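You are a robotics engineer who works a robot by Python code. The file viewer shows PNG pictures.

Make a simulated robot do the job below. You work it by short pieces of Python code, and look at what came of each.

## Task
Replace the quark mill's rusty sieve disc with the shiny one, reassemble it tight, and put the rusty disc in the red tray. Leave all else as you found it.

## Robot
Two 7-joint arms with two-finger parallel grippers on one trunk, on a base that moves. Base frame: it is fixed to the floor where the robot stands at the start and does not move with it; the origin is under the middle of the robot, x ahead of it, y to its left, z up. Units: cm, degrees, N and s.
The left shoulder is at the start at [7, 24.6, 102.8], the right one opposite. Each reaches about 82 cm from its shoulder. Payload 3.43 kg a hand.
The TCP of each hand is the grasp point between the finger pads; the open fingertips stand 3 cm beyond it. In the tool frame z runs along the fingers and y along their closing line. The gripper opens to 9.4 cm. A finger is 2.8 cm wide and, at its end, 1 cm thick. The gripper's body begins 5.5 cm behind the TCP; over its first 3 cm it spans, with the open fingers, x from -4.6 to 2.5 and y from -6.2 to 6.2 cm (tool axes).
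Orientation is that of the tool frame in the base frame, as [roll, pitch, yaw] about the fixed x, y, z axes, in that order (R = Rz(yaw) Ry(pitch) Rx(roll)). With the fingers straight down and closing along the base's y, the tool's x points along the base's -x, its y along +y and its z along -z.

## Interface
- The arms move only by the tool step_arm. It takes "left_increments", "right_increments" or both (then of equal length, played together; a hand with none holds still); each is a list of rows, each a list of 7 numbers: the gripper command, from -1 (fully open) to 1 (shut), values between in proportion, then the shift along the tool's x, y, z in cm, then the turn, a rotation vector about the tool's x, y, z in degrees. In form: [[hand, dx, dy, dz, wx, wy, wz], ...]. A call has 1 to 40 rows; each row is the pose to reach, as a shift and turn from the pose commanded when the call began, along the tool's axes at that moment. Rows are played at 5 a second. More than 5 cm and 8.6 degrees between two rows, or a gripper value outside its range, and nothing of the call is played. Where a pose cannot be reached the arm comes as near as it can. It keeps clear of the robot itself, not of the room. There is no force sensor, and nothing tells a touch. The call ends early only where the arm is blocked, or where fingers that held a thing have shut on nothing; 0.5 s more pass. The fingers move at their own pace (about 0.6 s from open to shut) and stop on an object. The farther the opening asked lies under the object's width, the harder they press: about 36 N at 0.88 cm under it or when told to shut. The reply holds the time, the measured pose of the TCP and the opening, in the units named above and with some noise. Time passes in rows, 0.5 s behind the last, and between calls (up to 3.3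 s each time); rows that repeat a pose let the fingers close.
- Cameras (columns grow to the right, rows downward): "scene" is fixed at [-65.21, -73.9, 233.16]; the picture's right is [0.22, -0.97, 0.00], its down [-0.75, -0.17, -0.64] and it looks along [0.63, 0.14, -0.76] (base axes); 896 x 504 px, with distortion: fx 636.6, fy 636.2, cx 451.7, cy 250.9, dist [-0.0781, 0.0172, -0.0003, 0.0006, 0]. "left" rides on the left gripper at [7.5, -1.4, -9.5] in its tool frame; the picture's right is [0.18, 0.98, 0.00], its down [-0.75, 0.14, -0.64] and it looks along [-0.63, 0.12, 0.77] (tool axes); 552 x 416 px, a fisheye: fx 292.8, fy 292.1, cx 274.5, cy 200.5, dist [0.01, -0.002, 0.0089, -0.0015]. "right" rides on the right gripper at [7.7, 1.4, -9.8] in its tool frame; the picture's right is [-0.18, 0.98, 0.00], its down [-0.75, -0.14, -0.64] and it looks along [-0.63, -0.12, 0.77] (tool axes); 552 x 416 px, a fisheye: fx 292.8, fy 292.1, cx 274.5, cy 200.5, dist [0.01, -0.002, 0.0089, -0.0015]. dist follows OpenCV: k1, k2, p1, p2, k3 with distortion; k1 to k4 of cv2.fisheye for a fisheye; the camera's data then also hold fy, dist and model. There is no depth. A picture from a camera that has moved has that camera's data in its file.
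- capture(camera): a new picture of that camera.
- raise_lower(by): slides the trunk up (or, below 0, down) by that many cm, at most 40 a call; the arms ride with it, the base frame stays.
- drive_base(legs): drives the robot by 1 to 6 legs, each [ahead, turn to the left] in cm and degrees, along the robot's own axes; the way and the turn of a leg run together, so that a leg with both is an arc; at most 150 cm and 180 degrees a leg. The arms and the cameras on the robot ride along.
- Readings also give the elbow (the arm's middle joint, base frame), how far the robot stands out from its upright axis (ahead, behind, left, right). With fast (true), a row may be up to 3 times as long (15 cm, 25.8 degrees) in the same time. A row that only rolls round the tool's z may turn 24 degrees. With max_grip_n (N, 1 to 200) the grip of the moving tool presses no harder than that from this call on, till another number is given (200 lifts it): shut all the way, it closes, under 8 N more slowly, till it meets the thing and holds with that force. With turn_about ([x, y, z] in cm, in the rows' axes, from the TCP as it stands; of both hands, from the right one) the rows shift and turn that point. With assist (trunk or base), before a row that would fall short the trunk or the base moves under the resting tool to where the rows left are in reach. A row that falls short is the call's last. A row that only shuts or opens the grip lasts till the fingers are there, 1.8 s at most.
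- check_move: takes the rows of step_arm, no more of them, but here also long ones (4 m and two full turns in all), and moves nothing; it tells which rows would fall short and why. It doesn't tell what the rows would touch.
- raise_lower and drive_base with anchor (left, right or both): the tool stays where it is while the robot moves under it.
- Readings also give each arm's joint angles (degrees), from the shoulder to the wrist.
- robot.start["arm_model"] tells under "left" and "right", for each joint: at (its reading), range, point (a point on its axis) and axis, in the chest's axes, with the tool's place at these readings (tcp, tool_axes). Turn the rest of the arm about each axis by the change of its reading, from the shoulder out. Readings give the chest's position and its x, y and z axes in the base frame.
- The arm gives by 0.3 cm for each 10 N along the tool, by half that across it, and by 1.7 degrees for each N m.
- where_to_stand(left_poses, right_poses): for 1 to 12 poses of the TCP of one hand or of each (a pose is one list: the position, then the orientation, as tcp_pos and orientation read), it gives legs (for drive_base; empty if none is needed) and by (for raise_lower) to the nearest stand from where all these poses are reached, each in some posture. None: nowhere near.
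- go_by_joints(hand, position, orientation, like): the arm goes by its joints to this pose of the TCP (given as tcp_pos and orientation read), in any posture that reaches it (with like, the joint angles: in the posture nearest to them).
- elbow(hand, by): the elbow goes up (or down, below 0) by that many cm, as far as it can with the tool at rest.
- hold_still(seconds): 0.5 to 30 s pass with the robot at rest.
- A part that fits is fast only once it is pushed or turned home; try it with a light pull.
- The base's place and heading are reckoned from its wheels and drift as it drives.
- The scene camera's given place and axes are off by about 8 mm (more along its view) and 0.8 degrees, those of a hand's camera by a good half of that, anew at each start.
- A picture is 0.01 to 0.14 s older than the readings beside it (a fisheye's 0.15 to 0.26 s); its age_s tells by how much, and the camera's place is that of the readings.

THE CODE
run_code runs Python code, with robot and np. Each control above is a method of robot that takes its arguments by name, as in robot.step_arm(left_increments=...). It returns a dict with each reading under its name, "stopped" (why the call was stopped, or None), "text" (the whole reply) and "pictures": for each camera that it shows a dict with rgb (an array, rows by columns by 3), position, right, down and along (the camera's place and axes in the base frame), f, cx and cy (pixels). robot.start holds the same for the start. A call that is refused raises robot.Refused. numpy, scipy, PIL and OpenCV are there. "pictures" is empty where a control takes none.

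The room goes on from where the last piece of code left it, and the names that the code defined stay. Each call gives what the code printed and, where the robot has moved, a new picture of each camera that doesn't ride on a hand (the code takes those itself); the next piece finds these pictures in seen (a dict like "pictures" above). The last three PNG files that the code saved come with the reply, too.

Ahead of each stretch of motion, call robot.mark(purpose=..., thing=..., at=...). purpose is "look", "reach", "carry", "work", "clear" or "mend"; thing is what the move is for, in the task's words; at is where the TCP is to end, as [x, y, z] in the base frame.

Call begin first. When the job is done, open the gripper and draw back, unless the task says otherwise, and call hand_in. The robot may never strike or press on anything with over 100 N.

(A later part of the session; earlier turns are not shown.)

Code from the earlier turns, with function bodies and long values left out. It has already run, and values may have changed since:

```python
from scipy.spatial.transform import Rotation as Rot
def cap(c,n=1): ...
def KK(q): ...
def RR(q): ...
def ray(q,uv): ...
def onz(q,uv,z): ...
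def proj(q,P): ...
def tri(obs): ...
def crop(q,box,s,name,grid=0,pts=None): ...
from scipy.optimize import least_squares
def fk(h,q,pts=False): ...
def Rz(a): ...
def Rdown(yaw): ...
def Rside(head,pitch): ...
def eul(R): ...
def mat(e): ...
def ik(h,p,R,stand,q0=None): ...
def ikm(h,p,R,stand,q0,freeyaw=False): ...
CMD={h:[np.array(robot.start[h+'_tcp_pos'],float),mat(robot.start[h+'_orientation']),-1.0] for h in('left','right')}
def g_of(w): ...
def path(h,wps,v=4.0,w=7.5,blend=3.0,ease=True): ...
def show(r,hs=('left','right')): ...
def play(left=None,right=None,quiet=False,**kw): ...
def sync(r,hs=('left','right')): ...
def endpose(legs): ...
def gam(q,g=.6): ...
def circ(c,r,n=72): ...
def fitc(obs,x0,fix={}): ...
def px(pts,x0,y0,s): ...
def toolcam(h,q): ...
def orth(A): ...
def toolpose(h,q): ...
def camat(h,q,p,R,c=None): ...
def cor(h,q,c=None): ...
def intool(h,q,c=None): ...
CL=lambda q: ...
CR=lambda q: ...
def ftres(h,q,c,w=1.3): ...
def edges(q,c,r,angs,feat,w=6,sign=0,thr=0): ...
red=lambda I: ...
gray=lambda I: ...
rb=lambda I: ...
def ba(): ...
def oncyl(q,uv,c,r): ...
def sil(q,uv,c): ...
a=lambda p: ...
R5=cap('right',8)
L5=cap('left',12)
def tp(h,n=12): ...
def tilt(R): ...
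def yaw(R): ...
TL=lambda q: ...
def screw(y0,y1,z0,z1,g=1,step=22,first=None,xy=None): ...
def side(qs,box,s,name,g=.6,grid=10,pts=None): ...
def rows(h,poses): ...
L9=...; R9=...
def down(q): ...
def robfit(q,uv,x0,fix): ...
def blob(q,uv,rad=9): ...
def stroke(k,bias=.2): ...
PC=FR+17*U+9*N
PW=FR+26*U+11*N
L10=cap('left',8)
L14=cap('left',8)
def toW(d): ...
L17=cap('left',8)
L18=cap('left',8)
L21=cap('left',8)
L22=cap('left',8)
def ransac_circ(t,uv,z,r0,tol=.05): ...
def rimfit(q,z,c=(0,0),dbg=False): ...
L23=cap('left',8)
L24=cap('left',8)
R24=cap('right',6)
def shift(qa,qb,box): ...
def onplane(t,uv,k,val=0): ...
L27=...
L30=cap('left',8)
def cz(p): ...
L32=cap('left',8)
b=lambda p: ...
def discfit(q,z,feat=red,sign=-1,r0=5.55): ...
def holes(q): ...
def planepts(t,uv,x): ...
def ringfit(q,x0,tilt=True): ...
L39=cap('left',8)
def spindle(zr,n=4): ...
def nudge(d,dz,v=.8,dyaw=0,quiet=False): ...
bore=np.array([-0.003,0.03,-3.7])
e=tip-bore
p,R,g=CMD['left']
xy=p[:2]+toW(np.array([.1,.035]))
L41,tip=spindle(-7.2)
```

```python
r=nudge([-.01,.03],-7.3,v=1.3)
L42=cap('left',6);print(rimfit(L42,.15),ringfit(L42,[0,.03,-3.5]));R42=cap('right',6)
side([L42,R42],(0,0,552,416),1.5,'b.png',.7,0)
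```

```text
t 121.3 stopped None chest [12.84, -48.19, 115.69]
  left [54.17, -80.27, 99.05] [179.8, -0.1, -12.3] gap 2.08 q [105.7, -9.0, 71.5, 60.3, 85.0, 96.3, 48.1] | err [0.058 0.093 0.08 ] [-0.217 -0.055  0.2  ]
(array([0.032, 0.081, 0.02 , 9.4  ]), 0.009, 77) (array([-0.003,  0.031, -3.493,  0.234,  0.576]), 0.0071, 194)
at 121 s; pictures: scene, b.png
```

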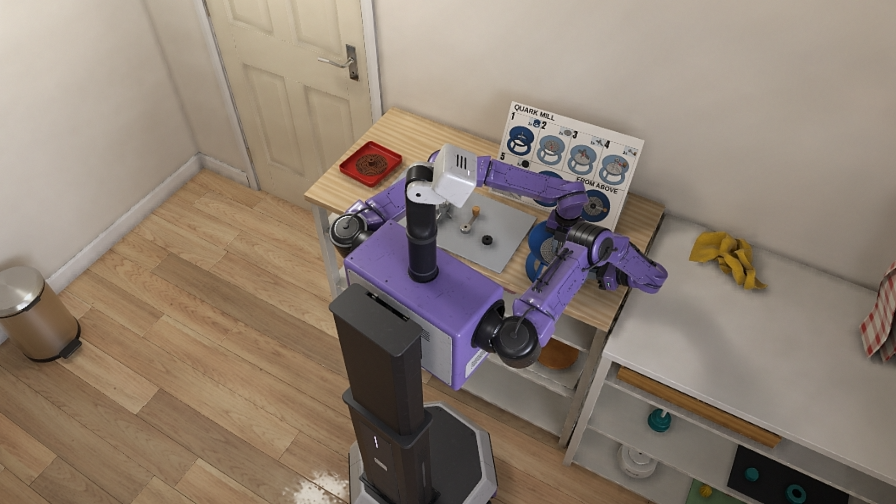

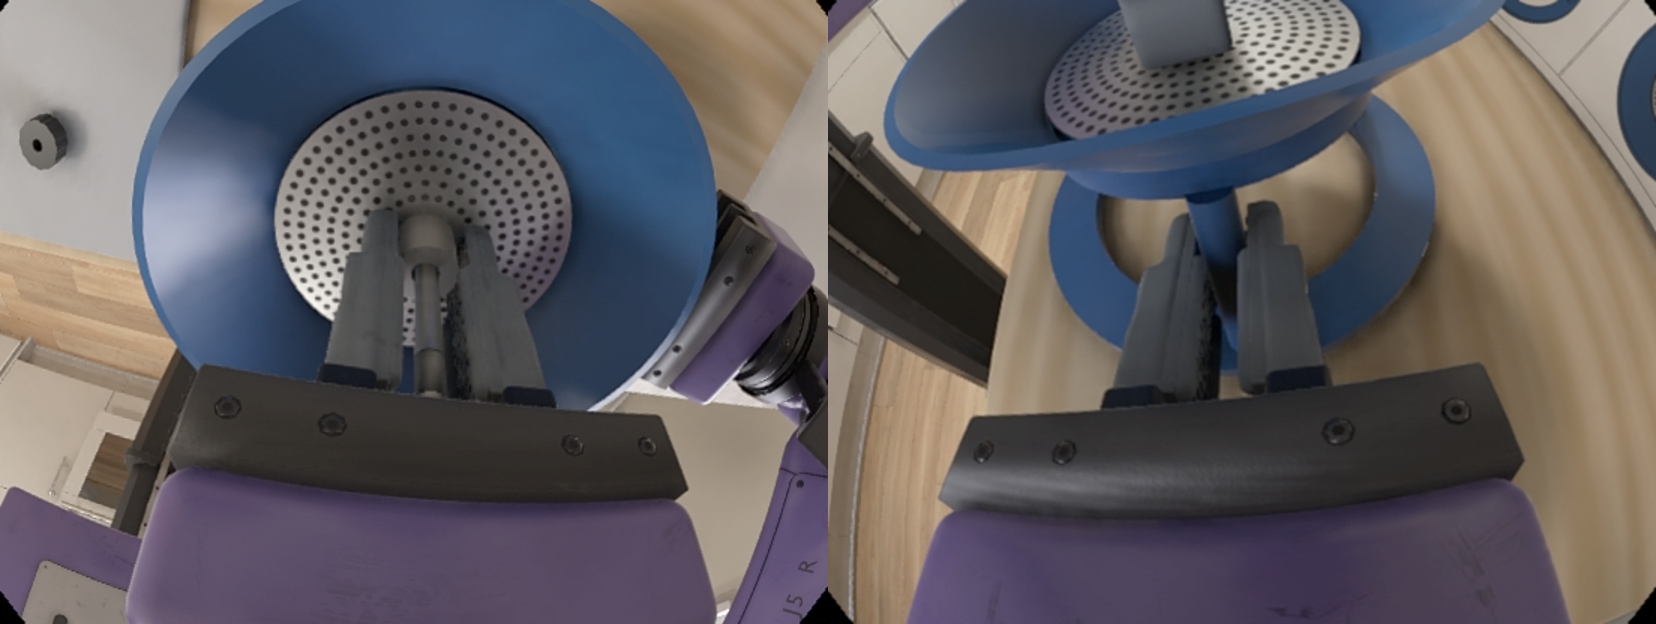

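```python
robot.mark(purpose='work',thing='shiny sieve disc: seat it',at=(CMD['left'][0]-[0,0,.85]).tolist())
r=nudge([.02,.04],-.85,v=.5)
L43=cap('left',6);a_=rimfit(L43,.6);b_=ringfit(L43,[0,.03,-3.5]);print(a_,b_,a_[0][2]-b_[0][2], 'rusty:',rimfit(L30,.3)[0][2]-ringfit(L30,[.15,.04,-3.93])[0][2])
```

```text
t 122.3 stopped None chest [12.8, -48.15, 115.7]
  left [54.12, -80.32, 98.62] [179.8, -0.1, -12.3] gap 2.08 q [105.1, -9.4, 71.3, 59.8, 84.8, 95.8, 48.3] | err [0.036 0.078 0.5  ] [-0.217 -0.055  0.2  ]
(array([ 0.053, -0.001,  0.754,  9.4  ]), 0.014, 83) (array([-0.002,  0.033, -3.49 ,  0.181,  0.536]), 0.0066, 194) 4.243645676847531 rusty: 4.20283126879758
at 122 s; pictures: scene
```

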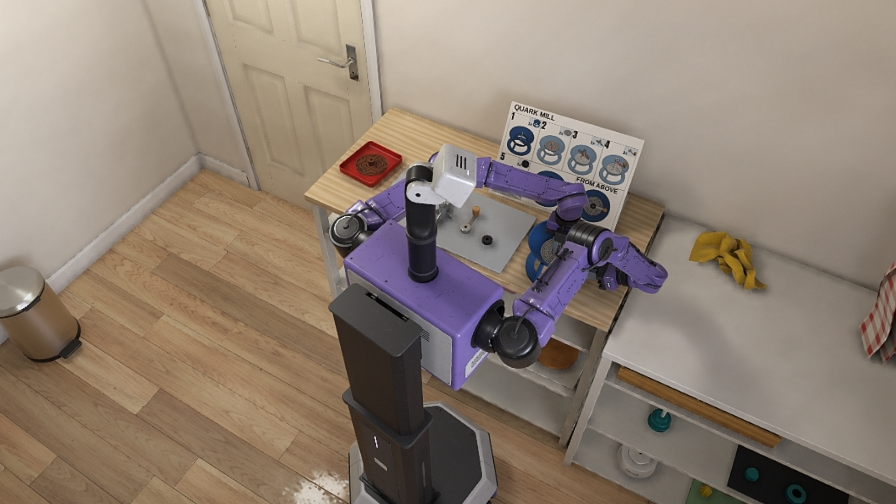

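```python
p,R,_=CMD['left'];M3=p[:2].copy();print(M3)
robot.mark(purpose='clear',thing='shiny sieve disc',at=[*M3,109])
r=play(left=[(p+[0,0,.25],R,g_of(4.2))],quiet=True)
L44=cap('left',4);print(rimfit(L44,.6),ringfit(L44,[0.03,.03,-3.6]))
robot.mark(purpose='reach',thing='quark mill wiper',at=[*PW,94.7])
ps=path('left',[([*M3,110.5],None,None),([*(M3+.4*(PW-M3)),110],None,None),([*PW,104],None,None),([*(PW+[-.05,-.05]),94.9],None,None)],v=3.8,blend=4.5)
r=play(left=ps);L45=cap('left',8);R45=cap('right',4)
side([L27,L45],(215,40,355,240),6,'a.png',.8);side([R24,R45],(130,0,370,110),4,'b.png',.7,0)
```

```text
[ 54.084 -80.398]
(array([ 0.068, -0.022,  0.996,  9.4  ]), 0.013, 82) (array([ 0.02 ,  0.022, -3.223,  0.211,  0.376]), 0.0081, 201)
t 127.3 stopped None chest [12.85, -48.19, 115.69]
  left [66.44, -43.01, 94.86] [179.8, -0.1, -12.3] gap 4.21 q [118.0, 61.5, 54.7, 113.0, 71.6, 90.2, 32.4] | err [-0.001 -0.016 -0.04 ] [-0.217 -0.055  0.2  ]
at 127 s; pictures: scene, a.png, b.png
```

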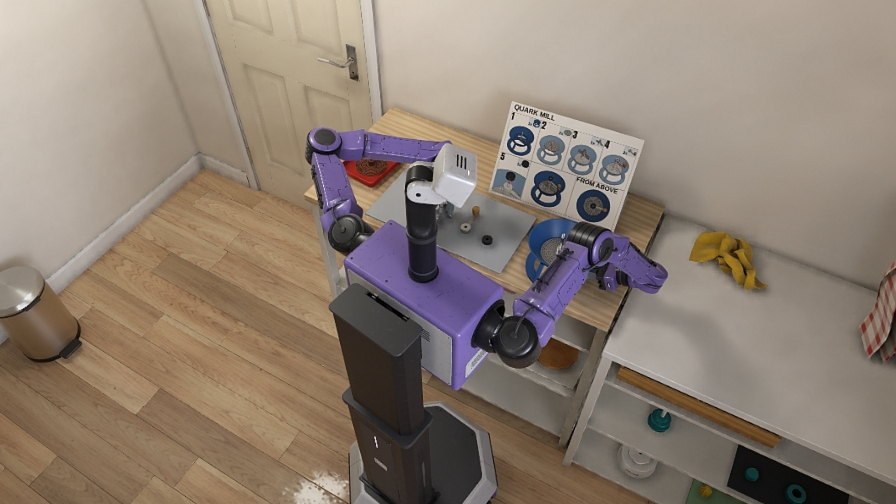

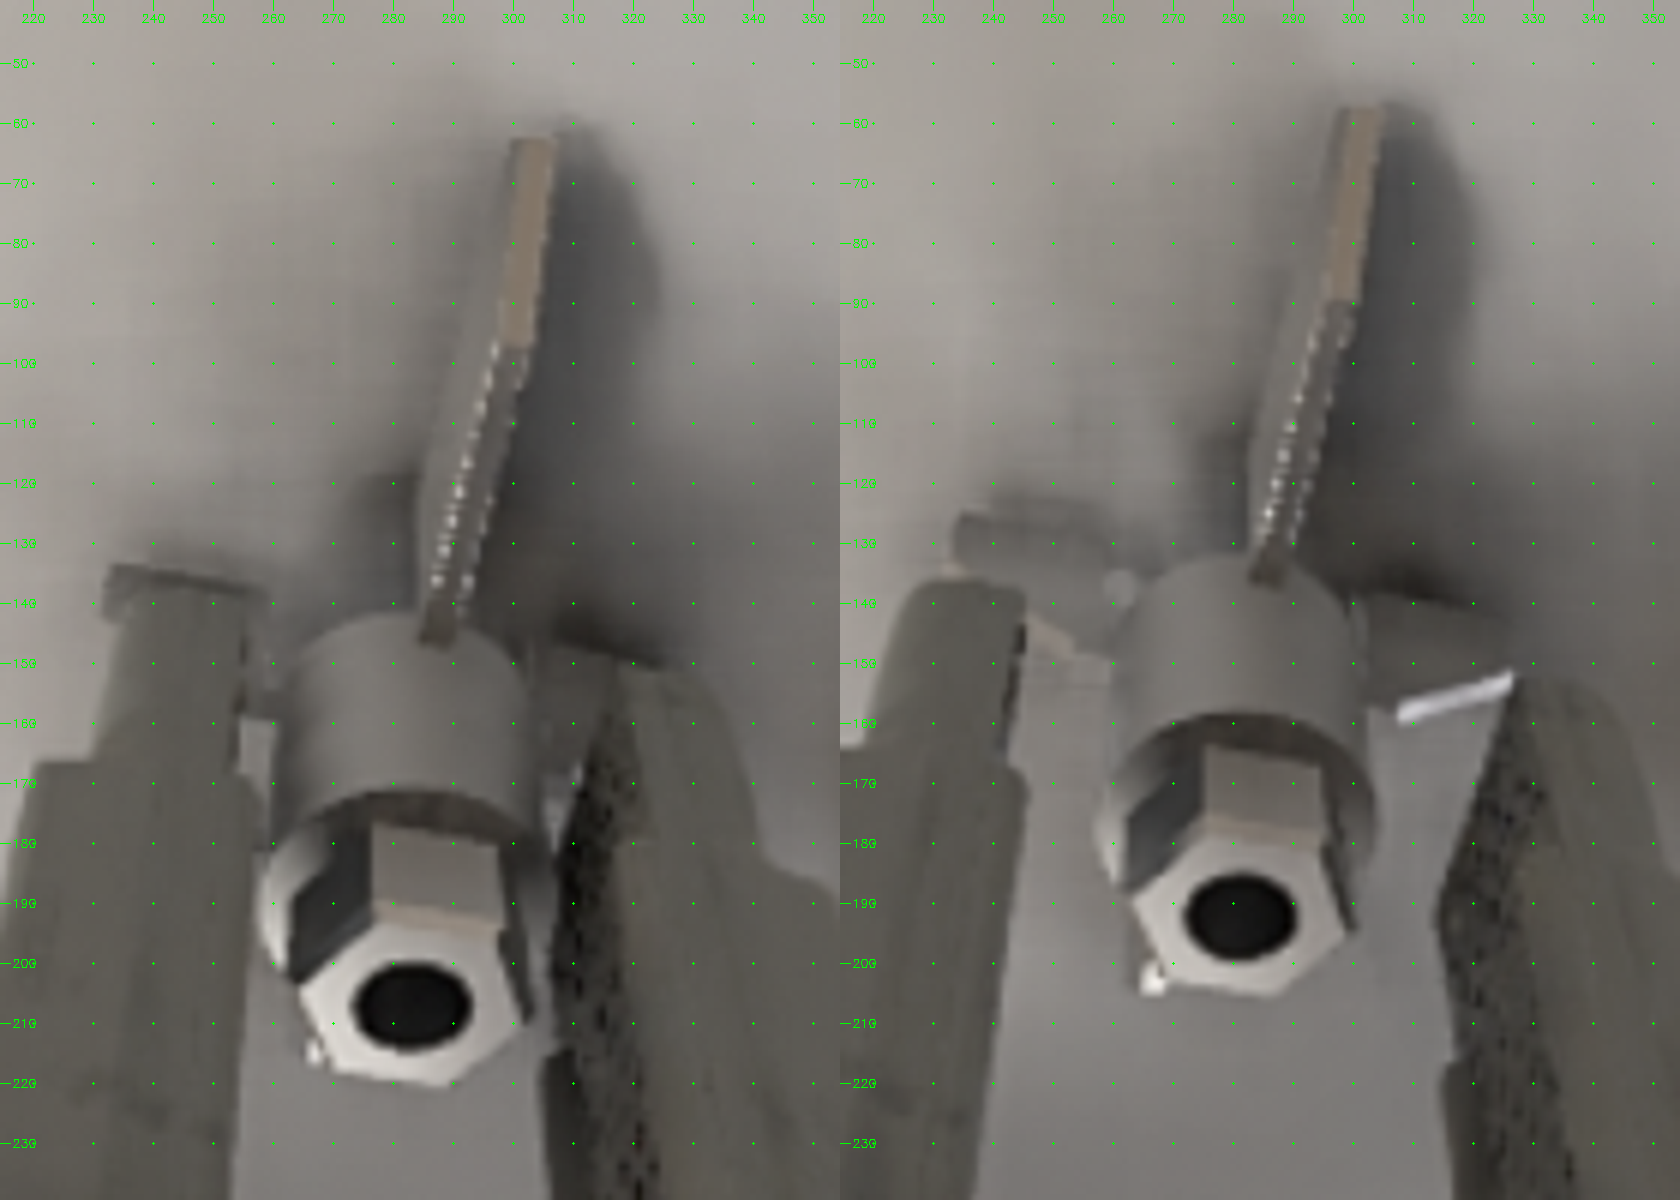

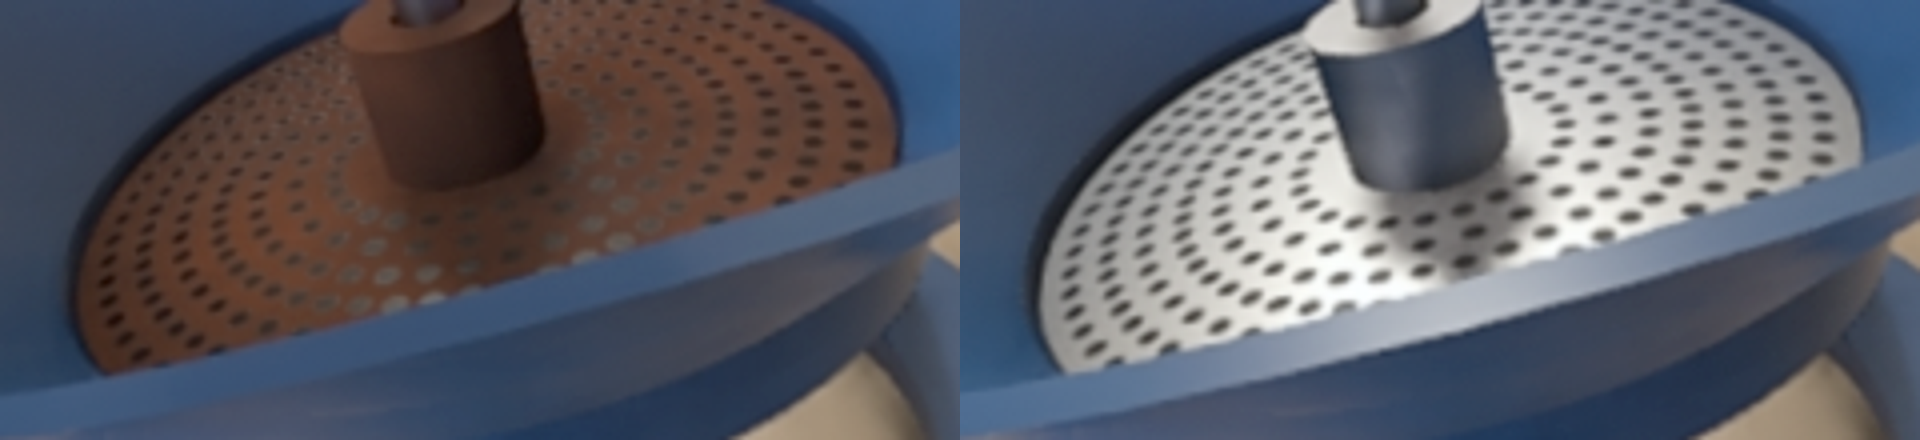

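```python
t=down(L27)
WM=np.array([onplane(t,(283.3,207.6),0,.07),onplane(t,(304.2,62.3),0,-5.25),onplane(t,(300.8,97.3),2,-2.95),onplane(t,(287.5,147),2,-2.95),onplane(t,(283,171.3),0,.07-1.17),onplane(t,(282,141.3),0,.07-1.17)]);print(WM)
def posefit(Pm,uv,dof=4,ctr=np.zeros(3)):
    def T(x):
        x=np.r_[x,np.zeros(6-len(x))];return (Pm-ctr)@Rot.from_euler('zyx',x[3:],degrees=True).as_matrix().T+ctr+x[:3]
    s=least_squares(lambda x:(proj(t,T(x))-uv).ravel(),np.zeros(dof));return s.x,s.fun.round(1)
b=lambda p:px(np.array(p)-[840,0],215,40,6)
f=posefit(WM,b([(1241,917),(1363,107),(1341,300),(1268,584),(1243,713),(1238,552)]));print(f)
d=f[0];p,R,_=CMD['left'];xy=p[:2]+toW(d[:2]+[.04,.01]);p=np.r_[xy,p[2]+d[2]+.5];print(p)
```

```text
[[ 0.07   0.047  0.367]
 [-5.25   0.124 -4.732]
 [-3.922  0.117 -2.95 ]
 [-1.165  0.062 -2.95 ]
 [-1.1   -0.191 -0.739]
 [-1.1   -0.204 -3.595]]
(array([-0.04 , -0.075, -1.038, -0.126]), array([ 0.3, -0.1, -0. , -0.1,  0.2, -0. , -0. ,  0. , -0.3, -0.1, -0.2,  0.3]))
[ 66.455 -42.931  94.362]
at 127 s; pictures: none, as the robot has not moved
```

```python
p[2]=94.48
r=play(left=[(p,R,g_of(3.7)),(p,R,1)])
L46=cap('left',6)
if 2.1<r['left_finger_gap']<2.7:
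    robot.mark(purpose='carry',thing='quark mill wiper',at=[*M3,101.4])
    M3=np.array([54.13,-80.35])
    ps=path('left',[([*p[:2],107],None,None),([*(M3+.35*(p[:2]-M3)),112],None,None),([*M3,112.3],None,None),([*M3,109.8],None,None)],v=3.6,blend=6)
    r=play(left=ps)
    L47,tip=spindle(-10.6,8);print(tip)
    side([L46,L47],(215,40,355,240),6,'a.png',.8,pts=[None,proj(t,tip)])
else: side([L45,L46],(215,40,355,240),6,'a.png',.8)
```

```text
t 127.9 stopped None chest [12.81, -48.23, 115.7]
  left [66.39, -42.86, 94.73] [179.8, -0.1, -12.3] gap 2.32 q [117.8, 61.6, 54.7, 113.0, 71.6, 89.9, 32.4] | err [-0.065  0.071  0.25 ] [-0.217 -0.055  0.2  ]
t 132.1 stopped None chest [12.85, -48.22, 115.69]
  left [54.12, -80.33, 109.77] [179.8, -0.1, -12.3] gap 2.32 q [116.5, -11.3, 73.5, 52.9, 88.6, 108.9, 37.9] | err [-0.01  0.02 -0.03] [-0.217 -0.055  0.2  ]
[ 0.026 -0.093 -6.672]
at 132 s; pictures: scene, a.png
```

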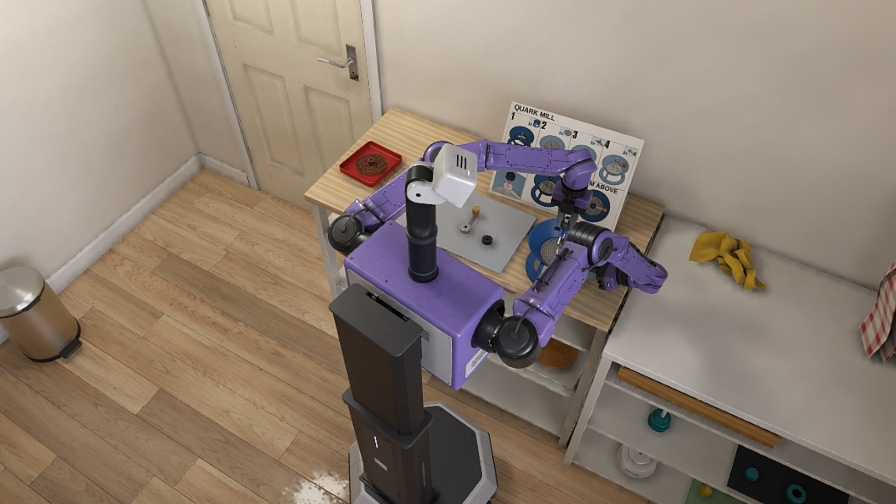

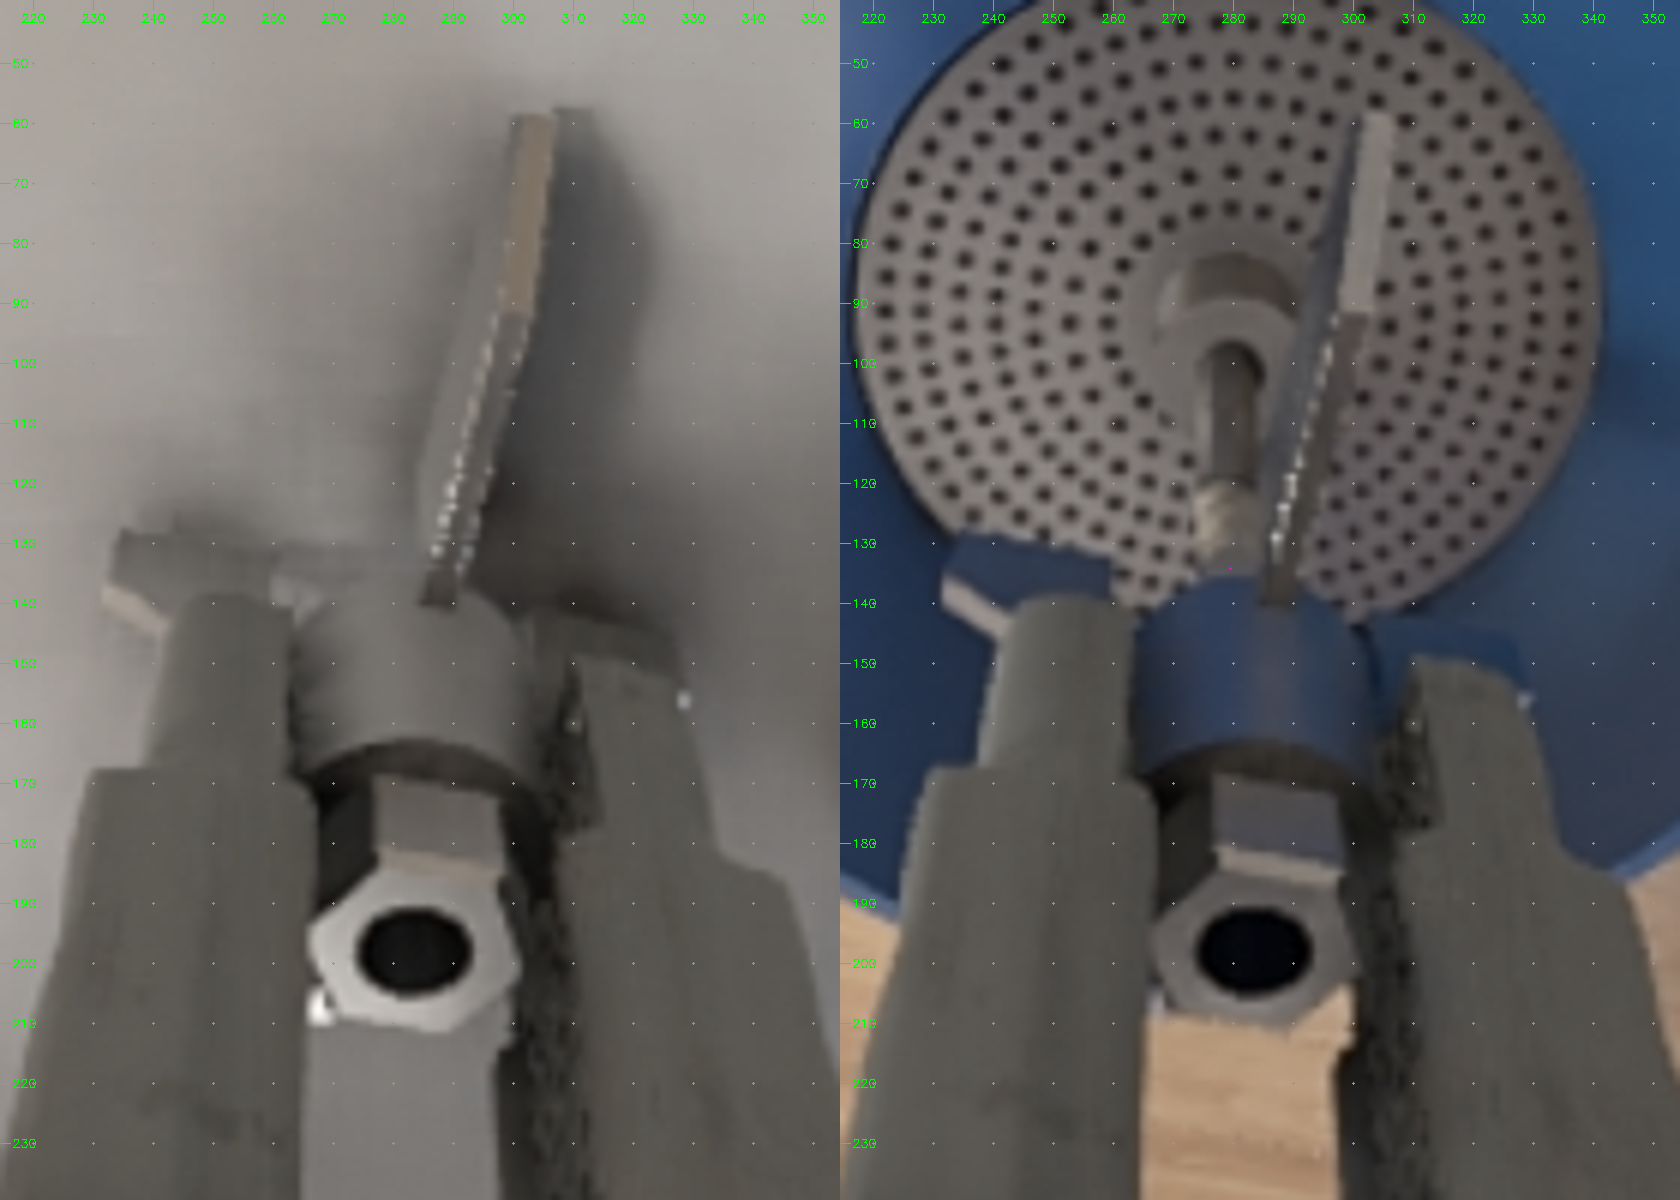

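```python
f=posefit(WM,b([(1254,951),(1378,113),(1354,312),(1279,605),(1248,738),(1240,574)]));print(f)
dW=f[0];bore=np.array([.07,.045,-3.6])+dW[:3];e=tip-bore;print(bore,e)
r=nudge(e[:2]*.7,e[2]+.55,v=1)
L48,tip=spindle(-8.8);print('tip-bore',tip-bore)
```

```text
(array([-0.103, -0.027, -0.547, -0.33 ]), array([-0.5, -0. , -0.3, -0.1,  0.2,  0.1, -0.4, -0.1,  0.3,  0.3,  0.7, -0.3]))
[-0.033  0.018 -4.147] [ 0.059 -0.111 -2.524]
t 133.3 stopped None chest [12.86, -48.21, 115.69]
  left [54.25, -80.11, 107.76] [179.8, -0.1, -12.4] gap 2.32 q [114.7, -10.0, 73.5, 56.0, 88.1, 106.0, 40.7] | err [ 0.143  0.155 -0.066] [-0.217 -0.055  0.1  ]
tip-bore [-0.02   0.023 -0.477]
at 133 s; pictures: scene
```

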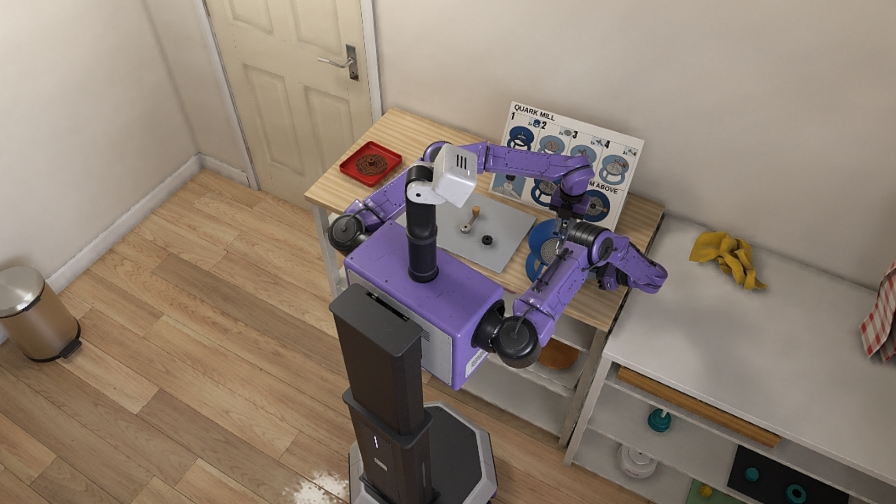

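```python
r=nudge([0,.015],-1.05,v=.4)
L49,tip=spindle(-7.6);e=tip-bore;print('tip-bore',e)
if e[2]>.35 and np.hypot(*e[:2])<.16:
    want=-1.634+dW[2];now=tip[2]-3.94
    r=nudge([0,.04],now-want+.1,v=1.2)
    L50=cap('left',6);print(rimfit(L50,want),want);R50=cap('right',6)
    side([L23,L50],(215,40,355,260),6,'a.png',.8);side([R5,R50],(130,0,370,110),4,'b.png',.7,0)
```

```text
t 134.7 stopped None chest [12.86, -48.22, 115.69]
  left [54.13, -80.16, 106.9] [179.8, -0.1, -12.3] gap 2.32 q [113.8, -9.7, 73.4, 56.8, 87.8, 104.8, 41.8] | err [0.027 0.12  0.124] [-0.217 -0.055  0.2  ]
tip-bore [-0.01   0.057  0.363]
t 136.4 stopped None chest [12.86, -48.22, 115.69]
  left [54.25, -80.11, 101.38] [179.8, -0.1, -12.3] gap 2.32 q [108.3, -9.0, 72.1, 59.6, 86.1, 98.6, 46.4] | err [0.155 0.209 0.048] [-0.217 -0.055  0.2  ]
(array([ 0.11 ,  0.015, -2.269,  9.4  ]), 0.011, 81) -2.181070864308408
at 136 s; pictures: scene, a.png, b.png
```

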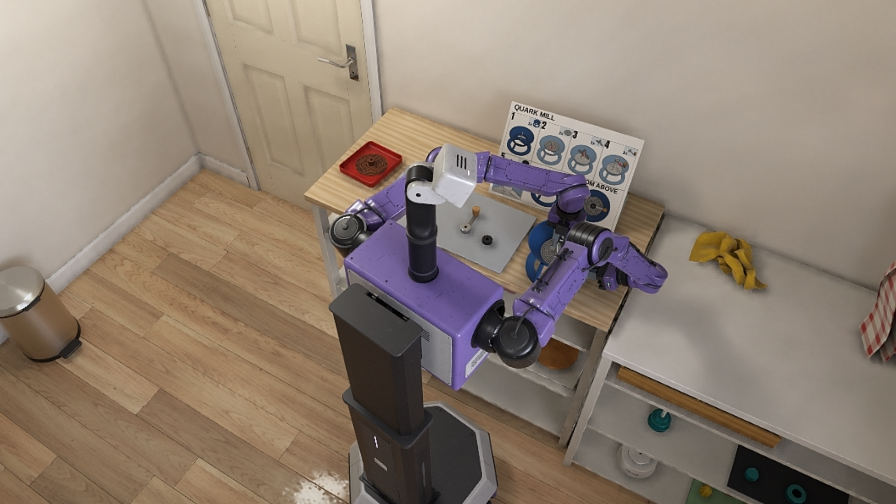

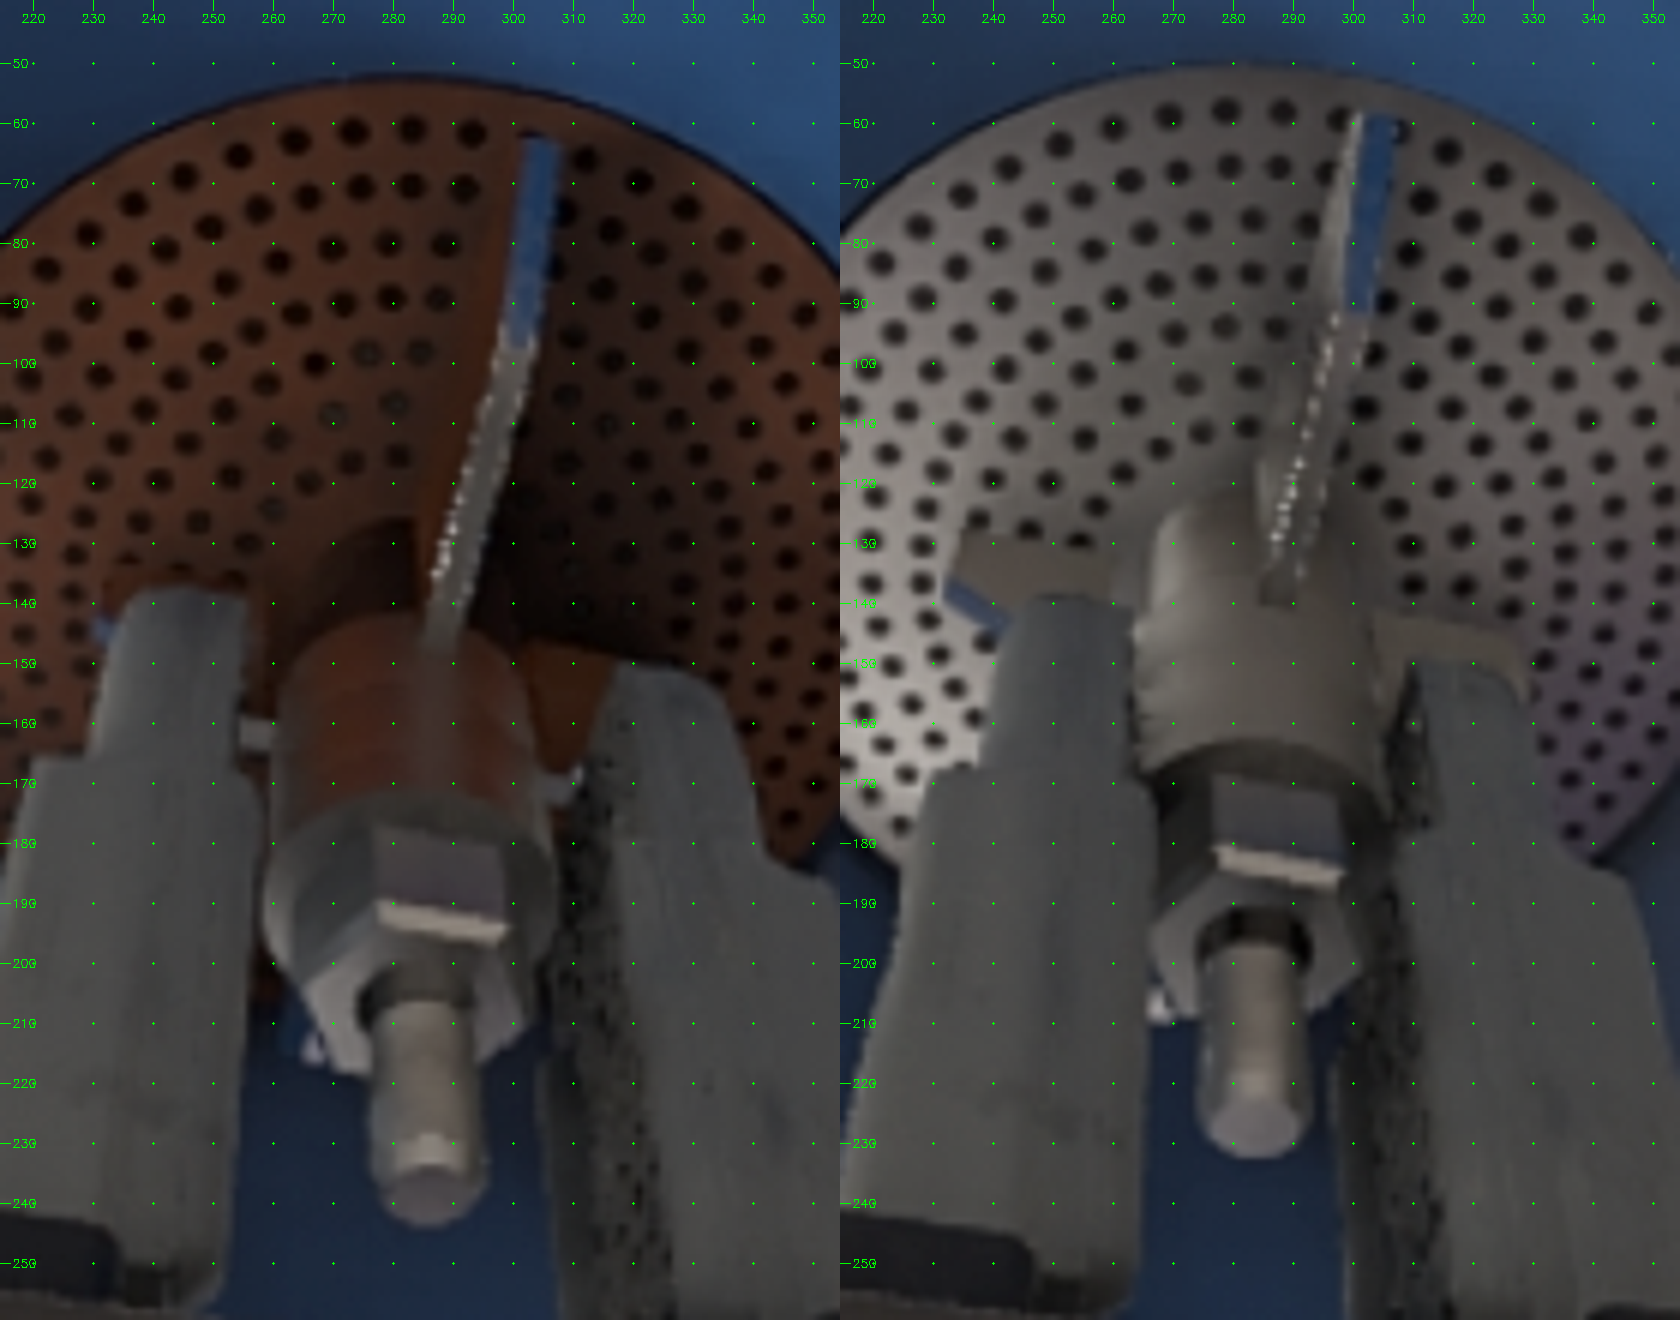

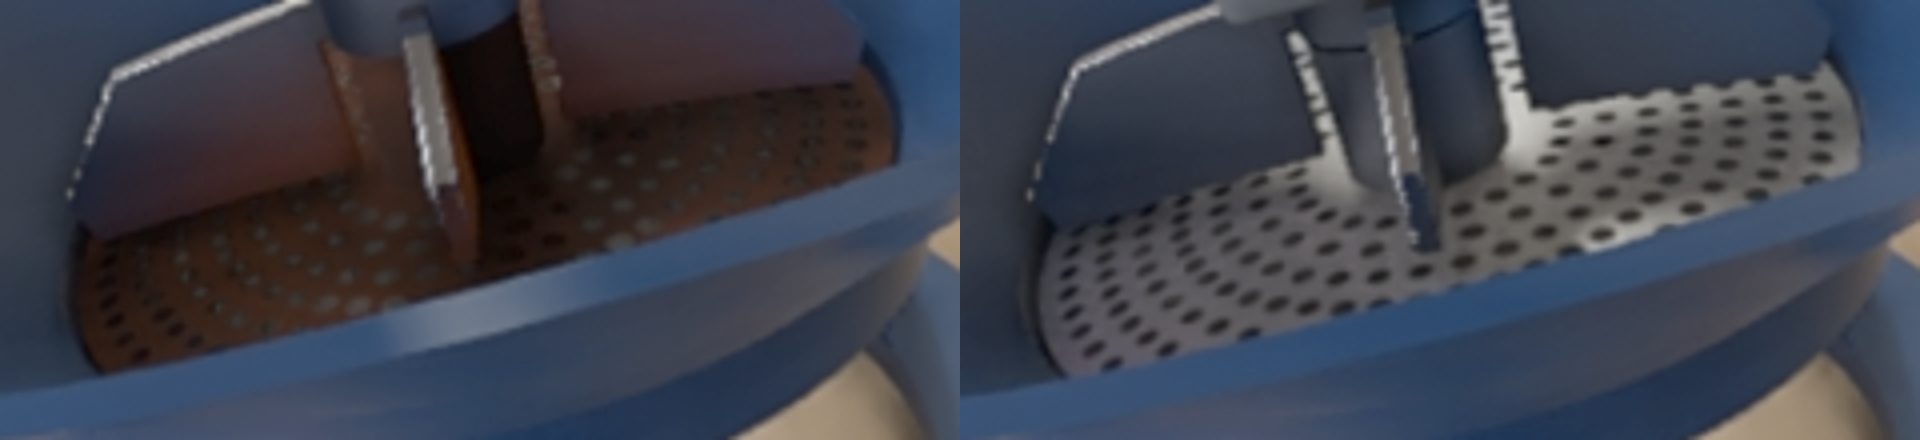

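```python
p,R,g=CMD['left'];p=p-[0,0,.2];M3=p[:2].copy()
robot.mark(purpose='clear',thing='quark mill wiper',at=p.tolist())
r=play(left=[(p,R,1),(p,R,g_of(4.4))],quiet=True)
L51=cap('left',6);print(rimfit(L51,-2.1));R51=cap('right',6)
robot.mark(purpose='reach',thing='quark mill crank',at=[*PC,91.7])
ps=path('left',[([*M3,110.5],None,None),([*(M3+.4*(PC-M3)),109.5],None,None),([*PC,104],None,g_of(4.8)),([*(PC+[0,-.05]),91.85],None,None)],v=3.8,blend=4.5)
r=play(left=ps);L52=cap('left',8)
side([L17,L21,L52],(235,0,375,220),4.5,'a.png',.8);side([R9,R51],(130,0,370,110),4,'b.png',.7,0)
side([L22,L51],(215,40,355,260),5,'c.png',.7)
```

```text
(array([ 0.105,  0.074, -1.934,  9.4  ]), 0.01, 80)
t 140.7 stopped None chest [12.86, -48.21, 115.69]
  left [62.22, -51.04, 91.73] [179.9, 0.0, -12.3] gap 4.73 q [109.9, 47.4, 59.3, 112.4, 72.7, 83.7, 48.7] | err [ 0.225  0.003 -0.12 ] [-0.098  0.021  0.2  ]
at 141 s; pictures: scene, a.png, b.png, c.png
```

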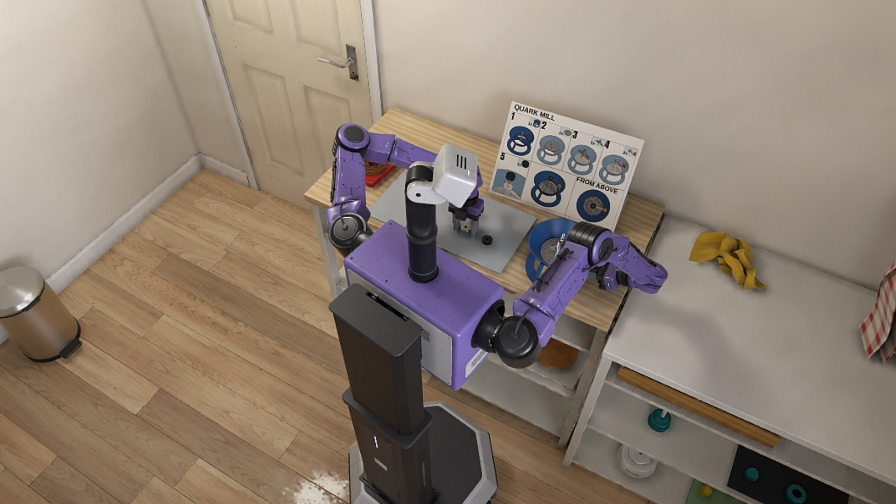

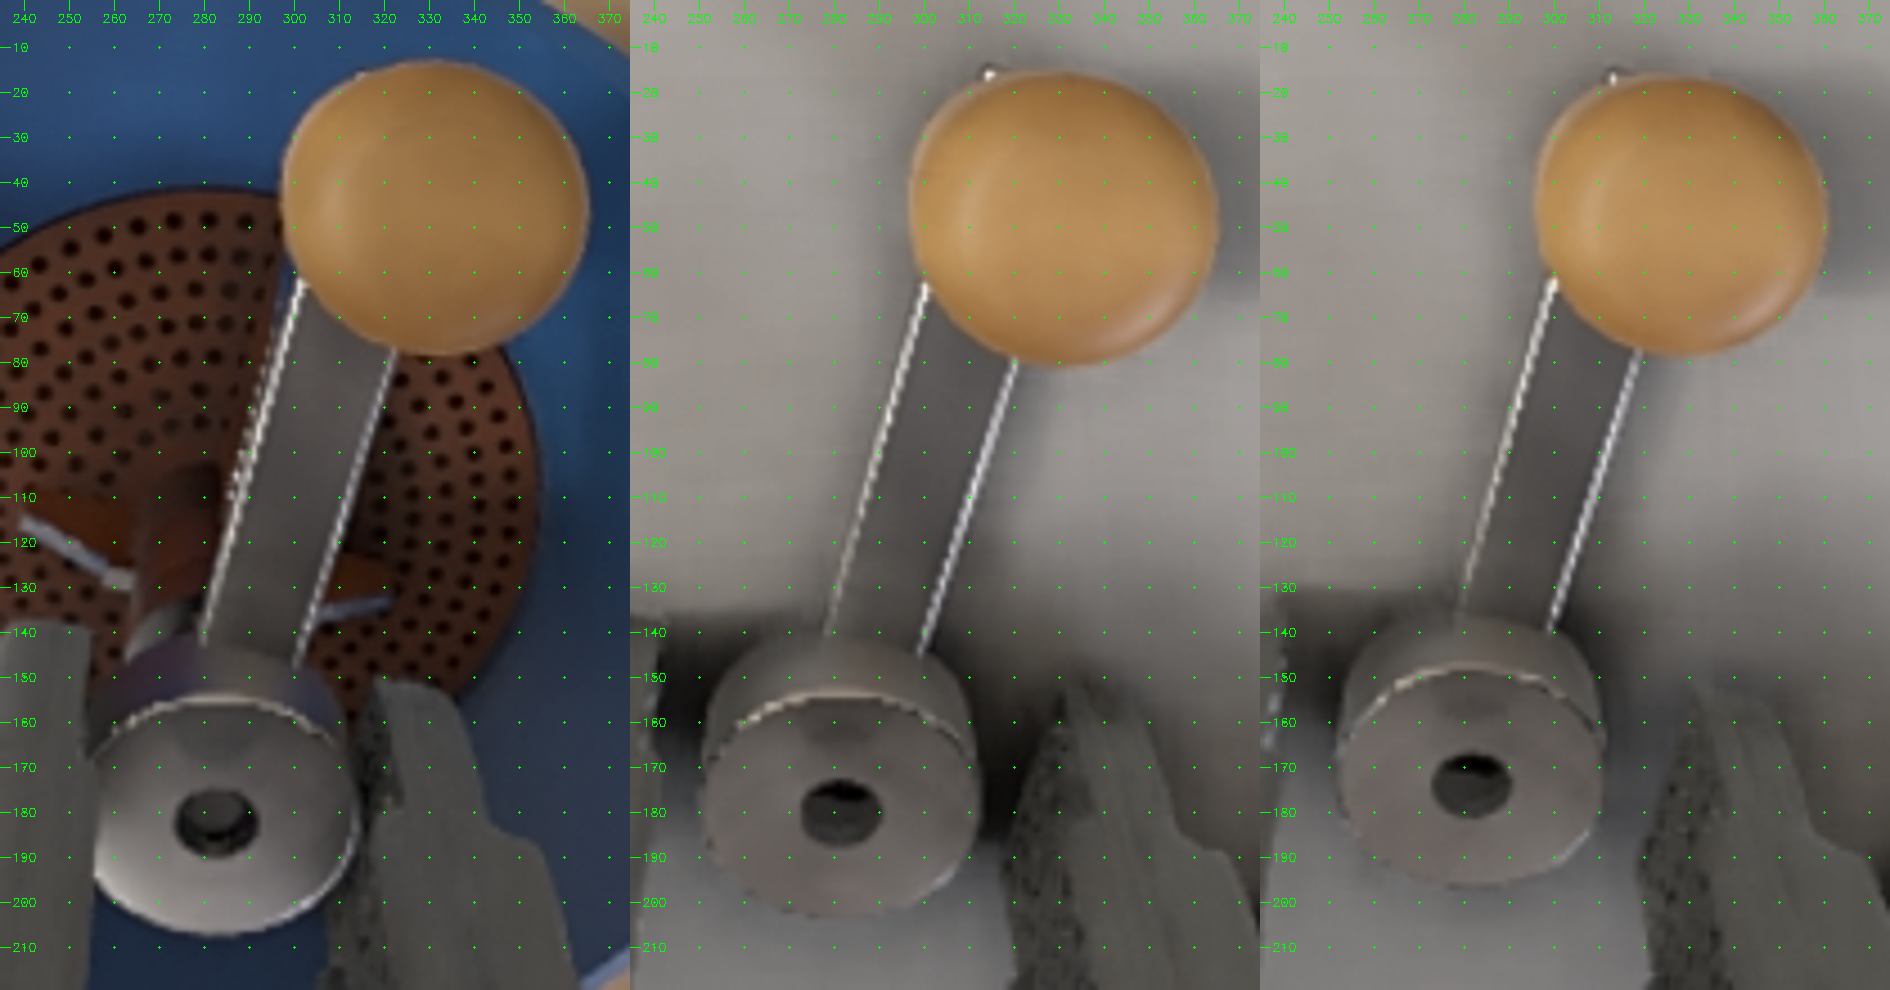

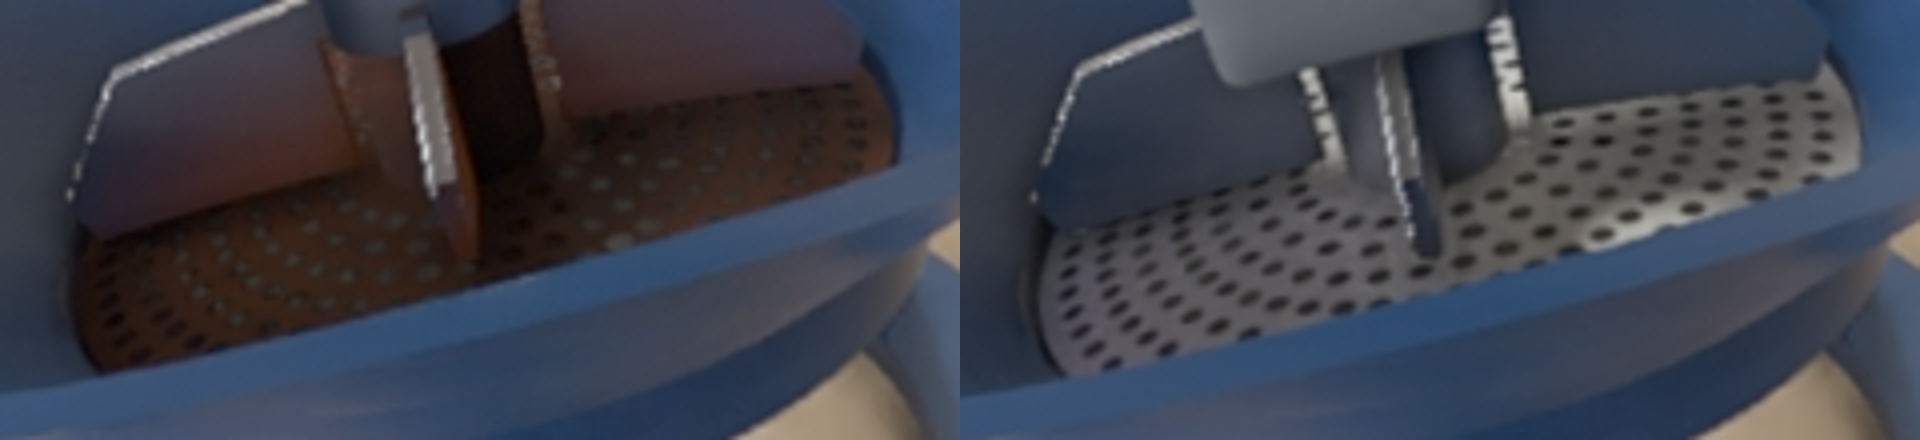

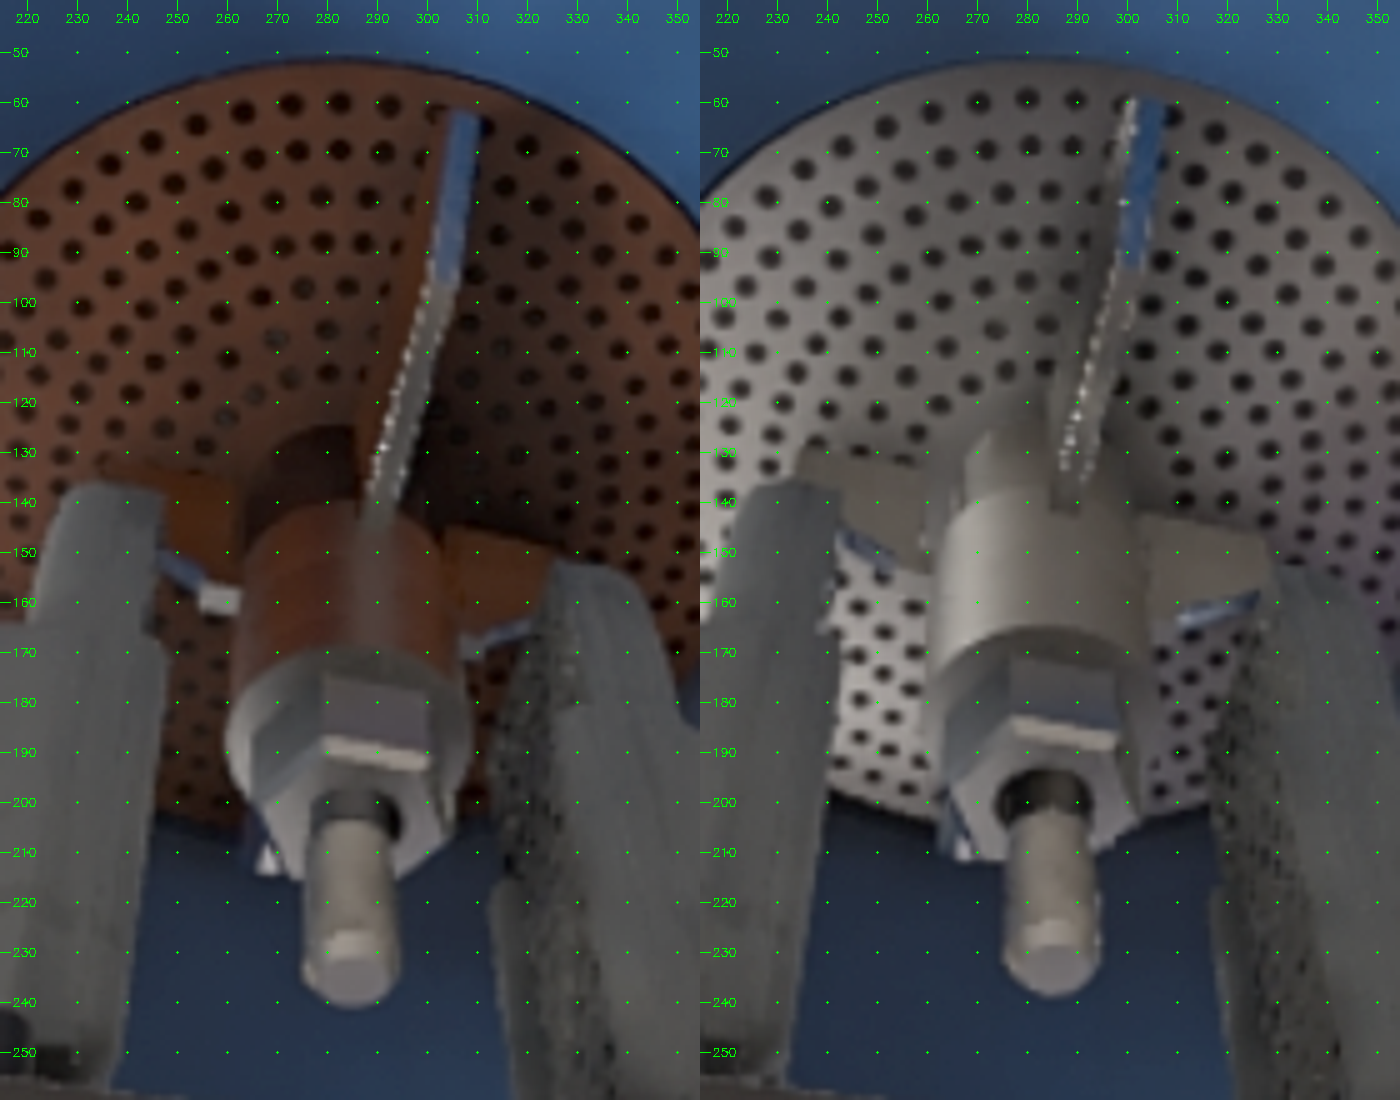

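```python
p,R,_=CMD['left'];p=p+[0,0,-.45]
r=play(left=[(p,R,g_of(4.2)),(p,R,1)])
L53=cap('left',6)
if 3.0<r['left_finger_gap']<3.4:
    robot.mark(purpose='carry',thing='quark mill crank',at=[*M3,103.1])
    ps=path('left',[([*p[:2],105],None,None),([*(M3+.4*(p[:2]-M3)),110],None,None),([*M3,110.5],None,None),([*M3,108.3],None,None)],v=3.6,blend=6)
    r=play(left=ps)
    L54,tip=spindle(-9.1,8);print(tip)
    side([L18,L53,L54],(235,0,375,220),4.5,'a.png',.8)
```

```text
t 141.5 stopped stopped in row 2 (left hand): the arm was blocked; the commanded pose is now the measured one chest [12.86, -48.2, 115.68]
  left [62.12, -51.05, 91.87] [179.9, -0.1, -12.3] gap 3.18 q [110.0, 47.5, 59.3, 112.5, 72.7, 83.8, 48.7] | err [ 0.125 -0.007  0.47 ] [-0.119 -0.076  0.2  ]
time_s: 141.5
left_tcp_pos: [62.12, -51.05, 91.87]
left_orientation: [179.9, -0.1, -12.3]
left_finger_gap: 3.18
left_joint angles: [110.0, 47.5, 59.3, 112.5, 72.7, 83.8, 48.7]
left_elbow: [56.63, -19.82, 121.75]
right_tcp_pos: [52.38, -88.1, 92.2]
right_orientation: [179.1, -67.1, 75.9]
right_finger_gap: 1.36
right_joint angles: [110.8, -1.1, -21.8, 76.6, 116.0, -119.1, 68.5]
right_elbow: [33.96, -85.88, 123.55]
left joints allow a turn about the tool's z of: [220.0, -130.0]
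trunk travel left (down, up): [-73.7, 10.3]
robot x, y, heading: [12.8, -48.38, -24.9]
stands out: [61.2, 27.2, 51.8, 42.0]
chest position: [12.86, -48.2, 115.68]
chest axes: [[0.9066, -0.4221, -0.0003], [0.4221, 0.9066, 0.0001], [0.0002, -0.0002, 1.0]]
stopped in row 2 (left hand): the arm was blocked; the commanded pose is now the measured one
t 145.3 stopped None chest [12.84, -48.18, 115.69]
  left [54.21, -80.27, 109.01] [179.9, 0.0, -12.4] gap 3.18 q [115.6, -11.0, 73.4, 53.7, 88.4, 107.9, 38.6] | err [0.115 0.049 0.71 ] [-0.098  0.022  0.1  ]
[ 0.022 -0.014 -5.931]
at 145 s; pictures: scene, a.png
```

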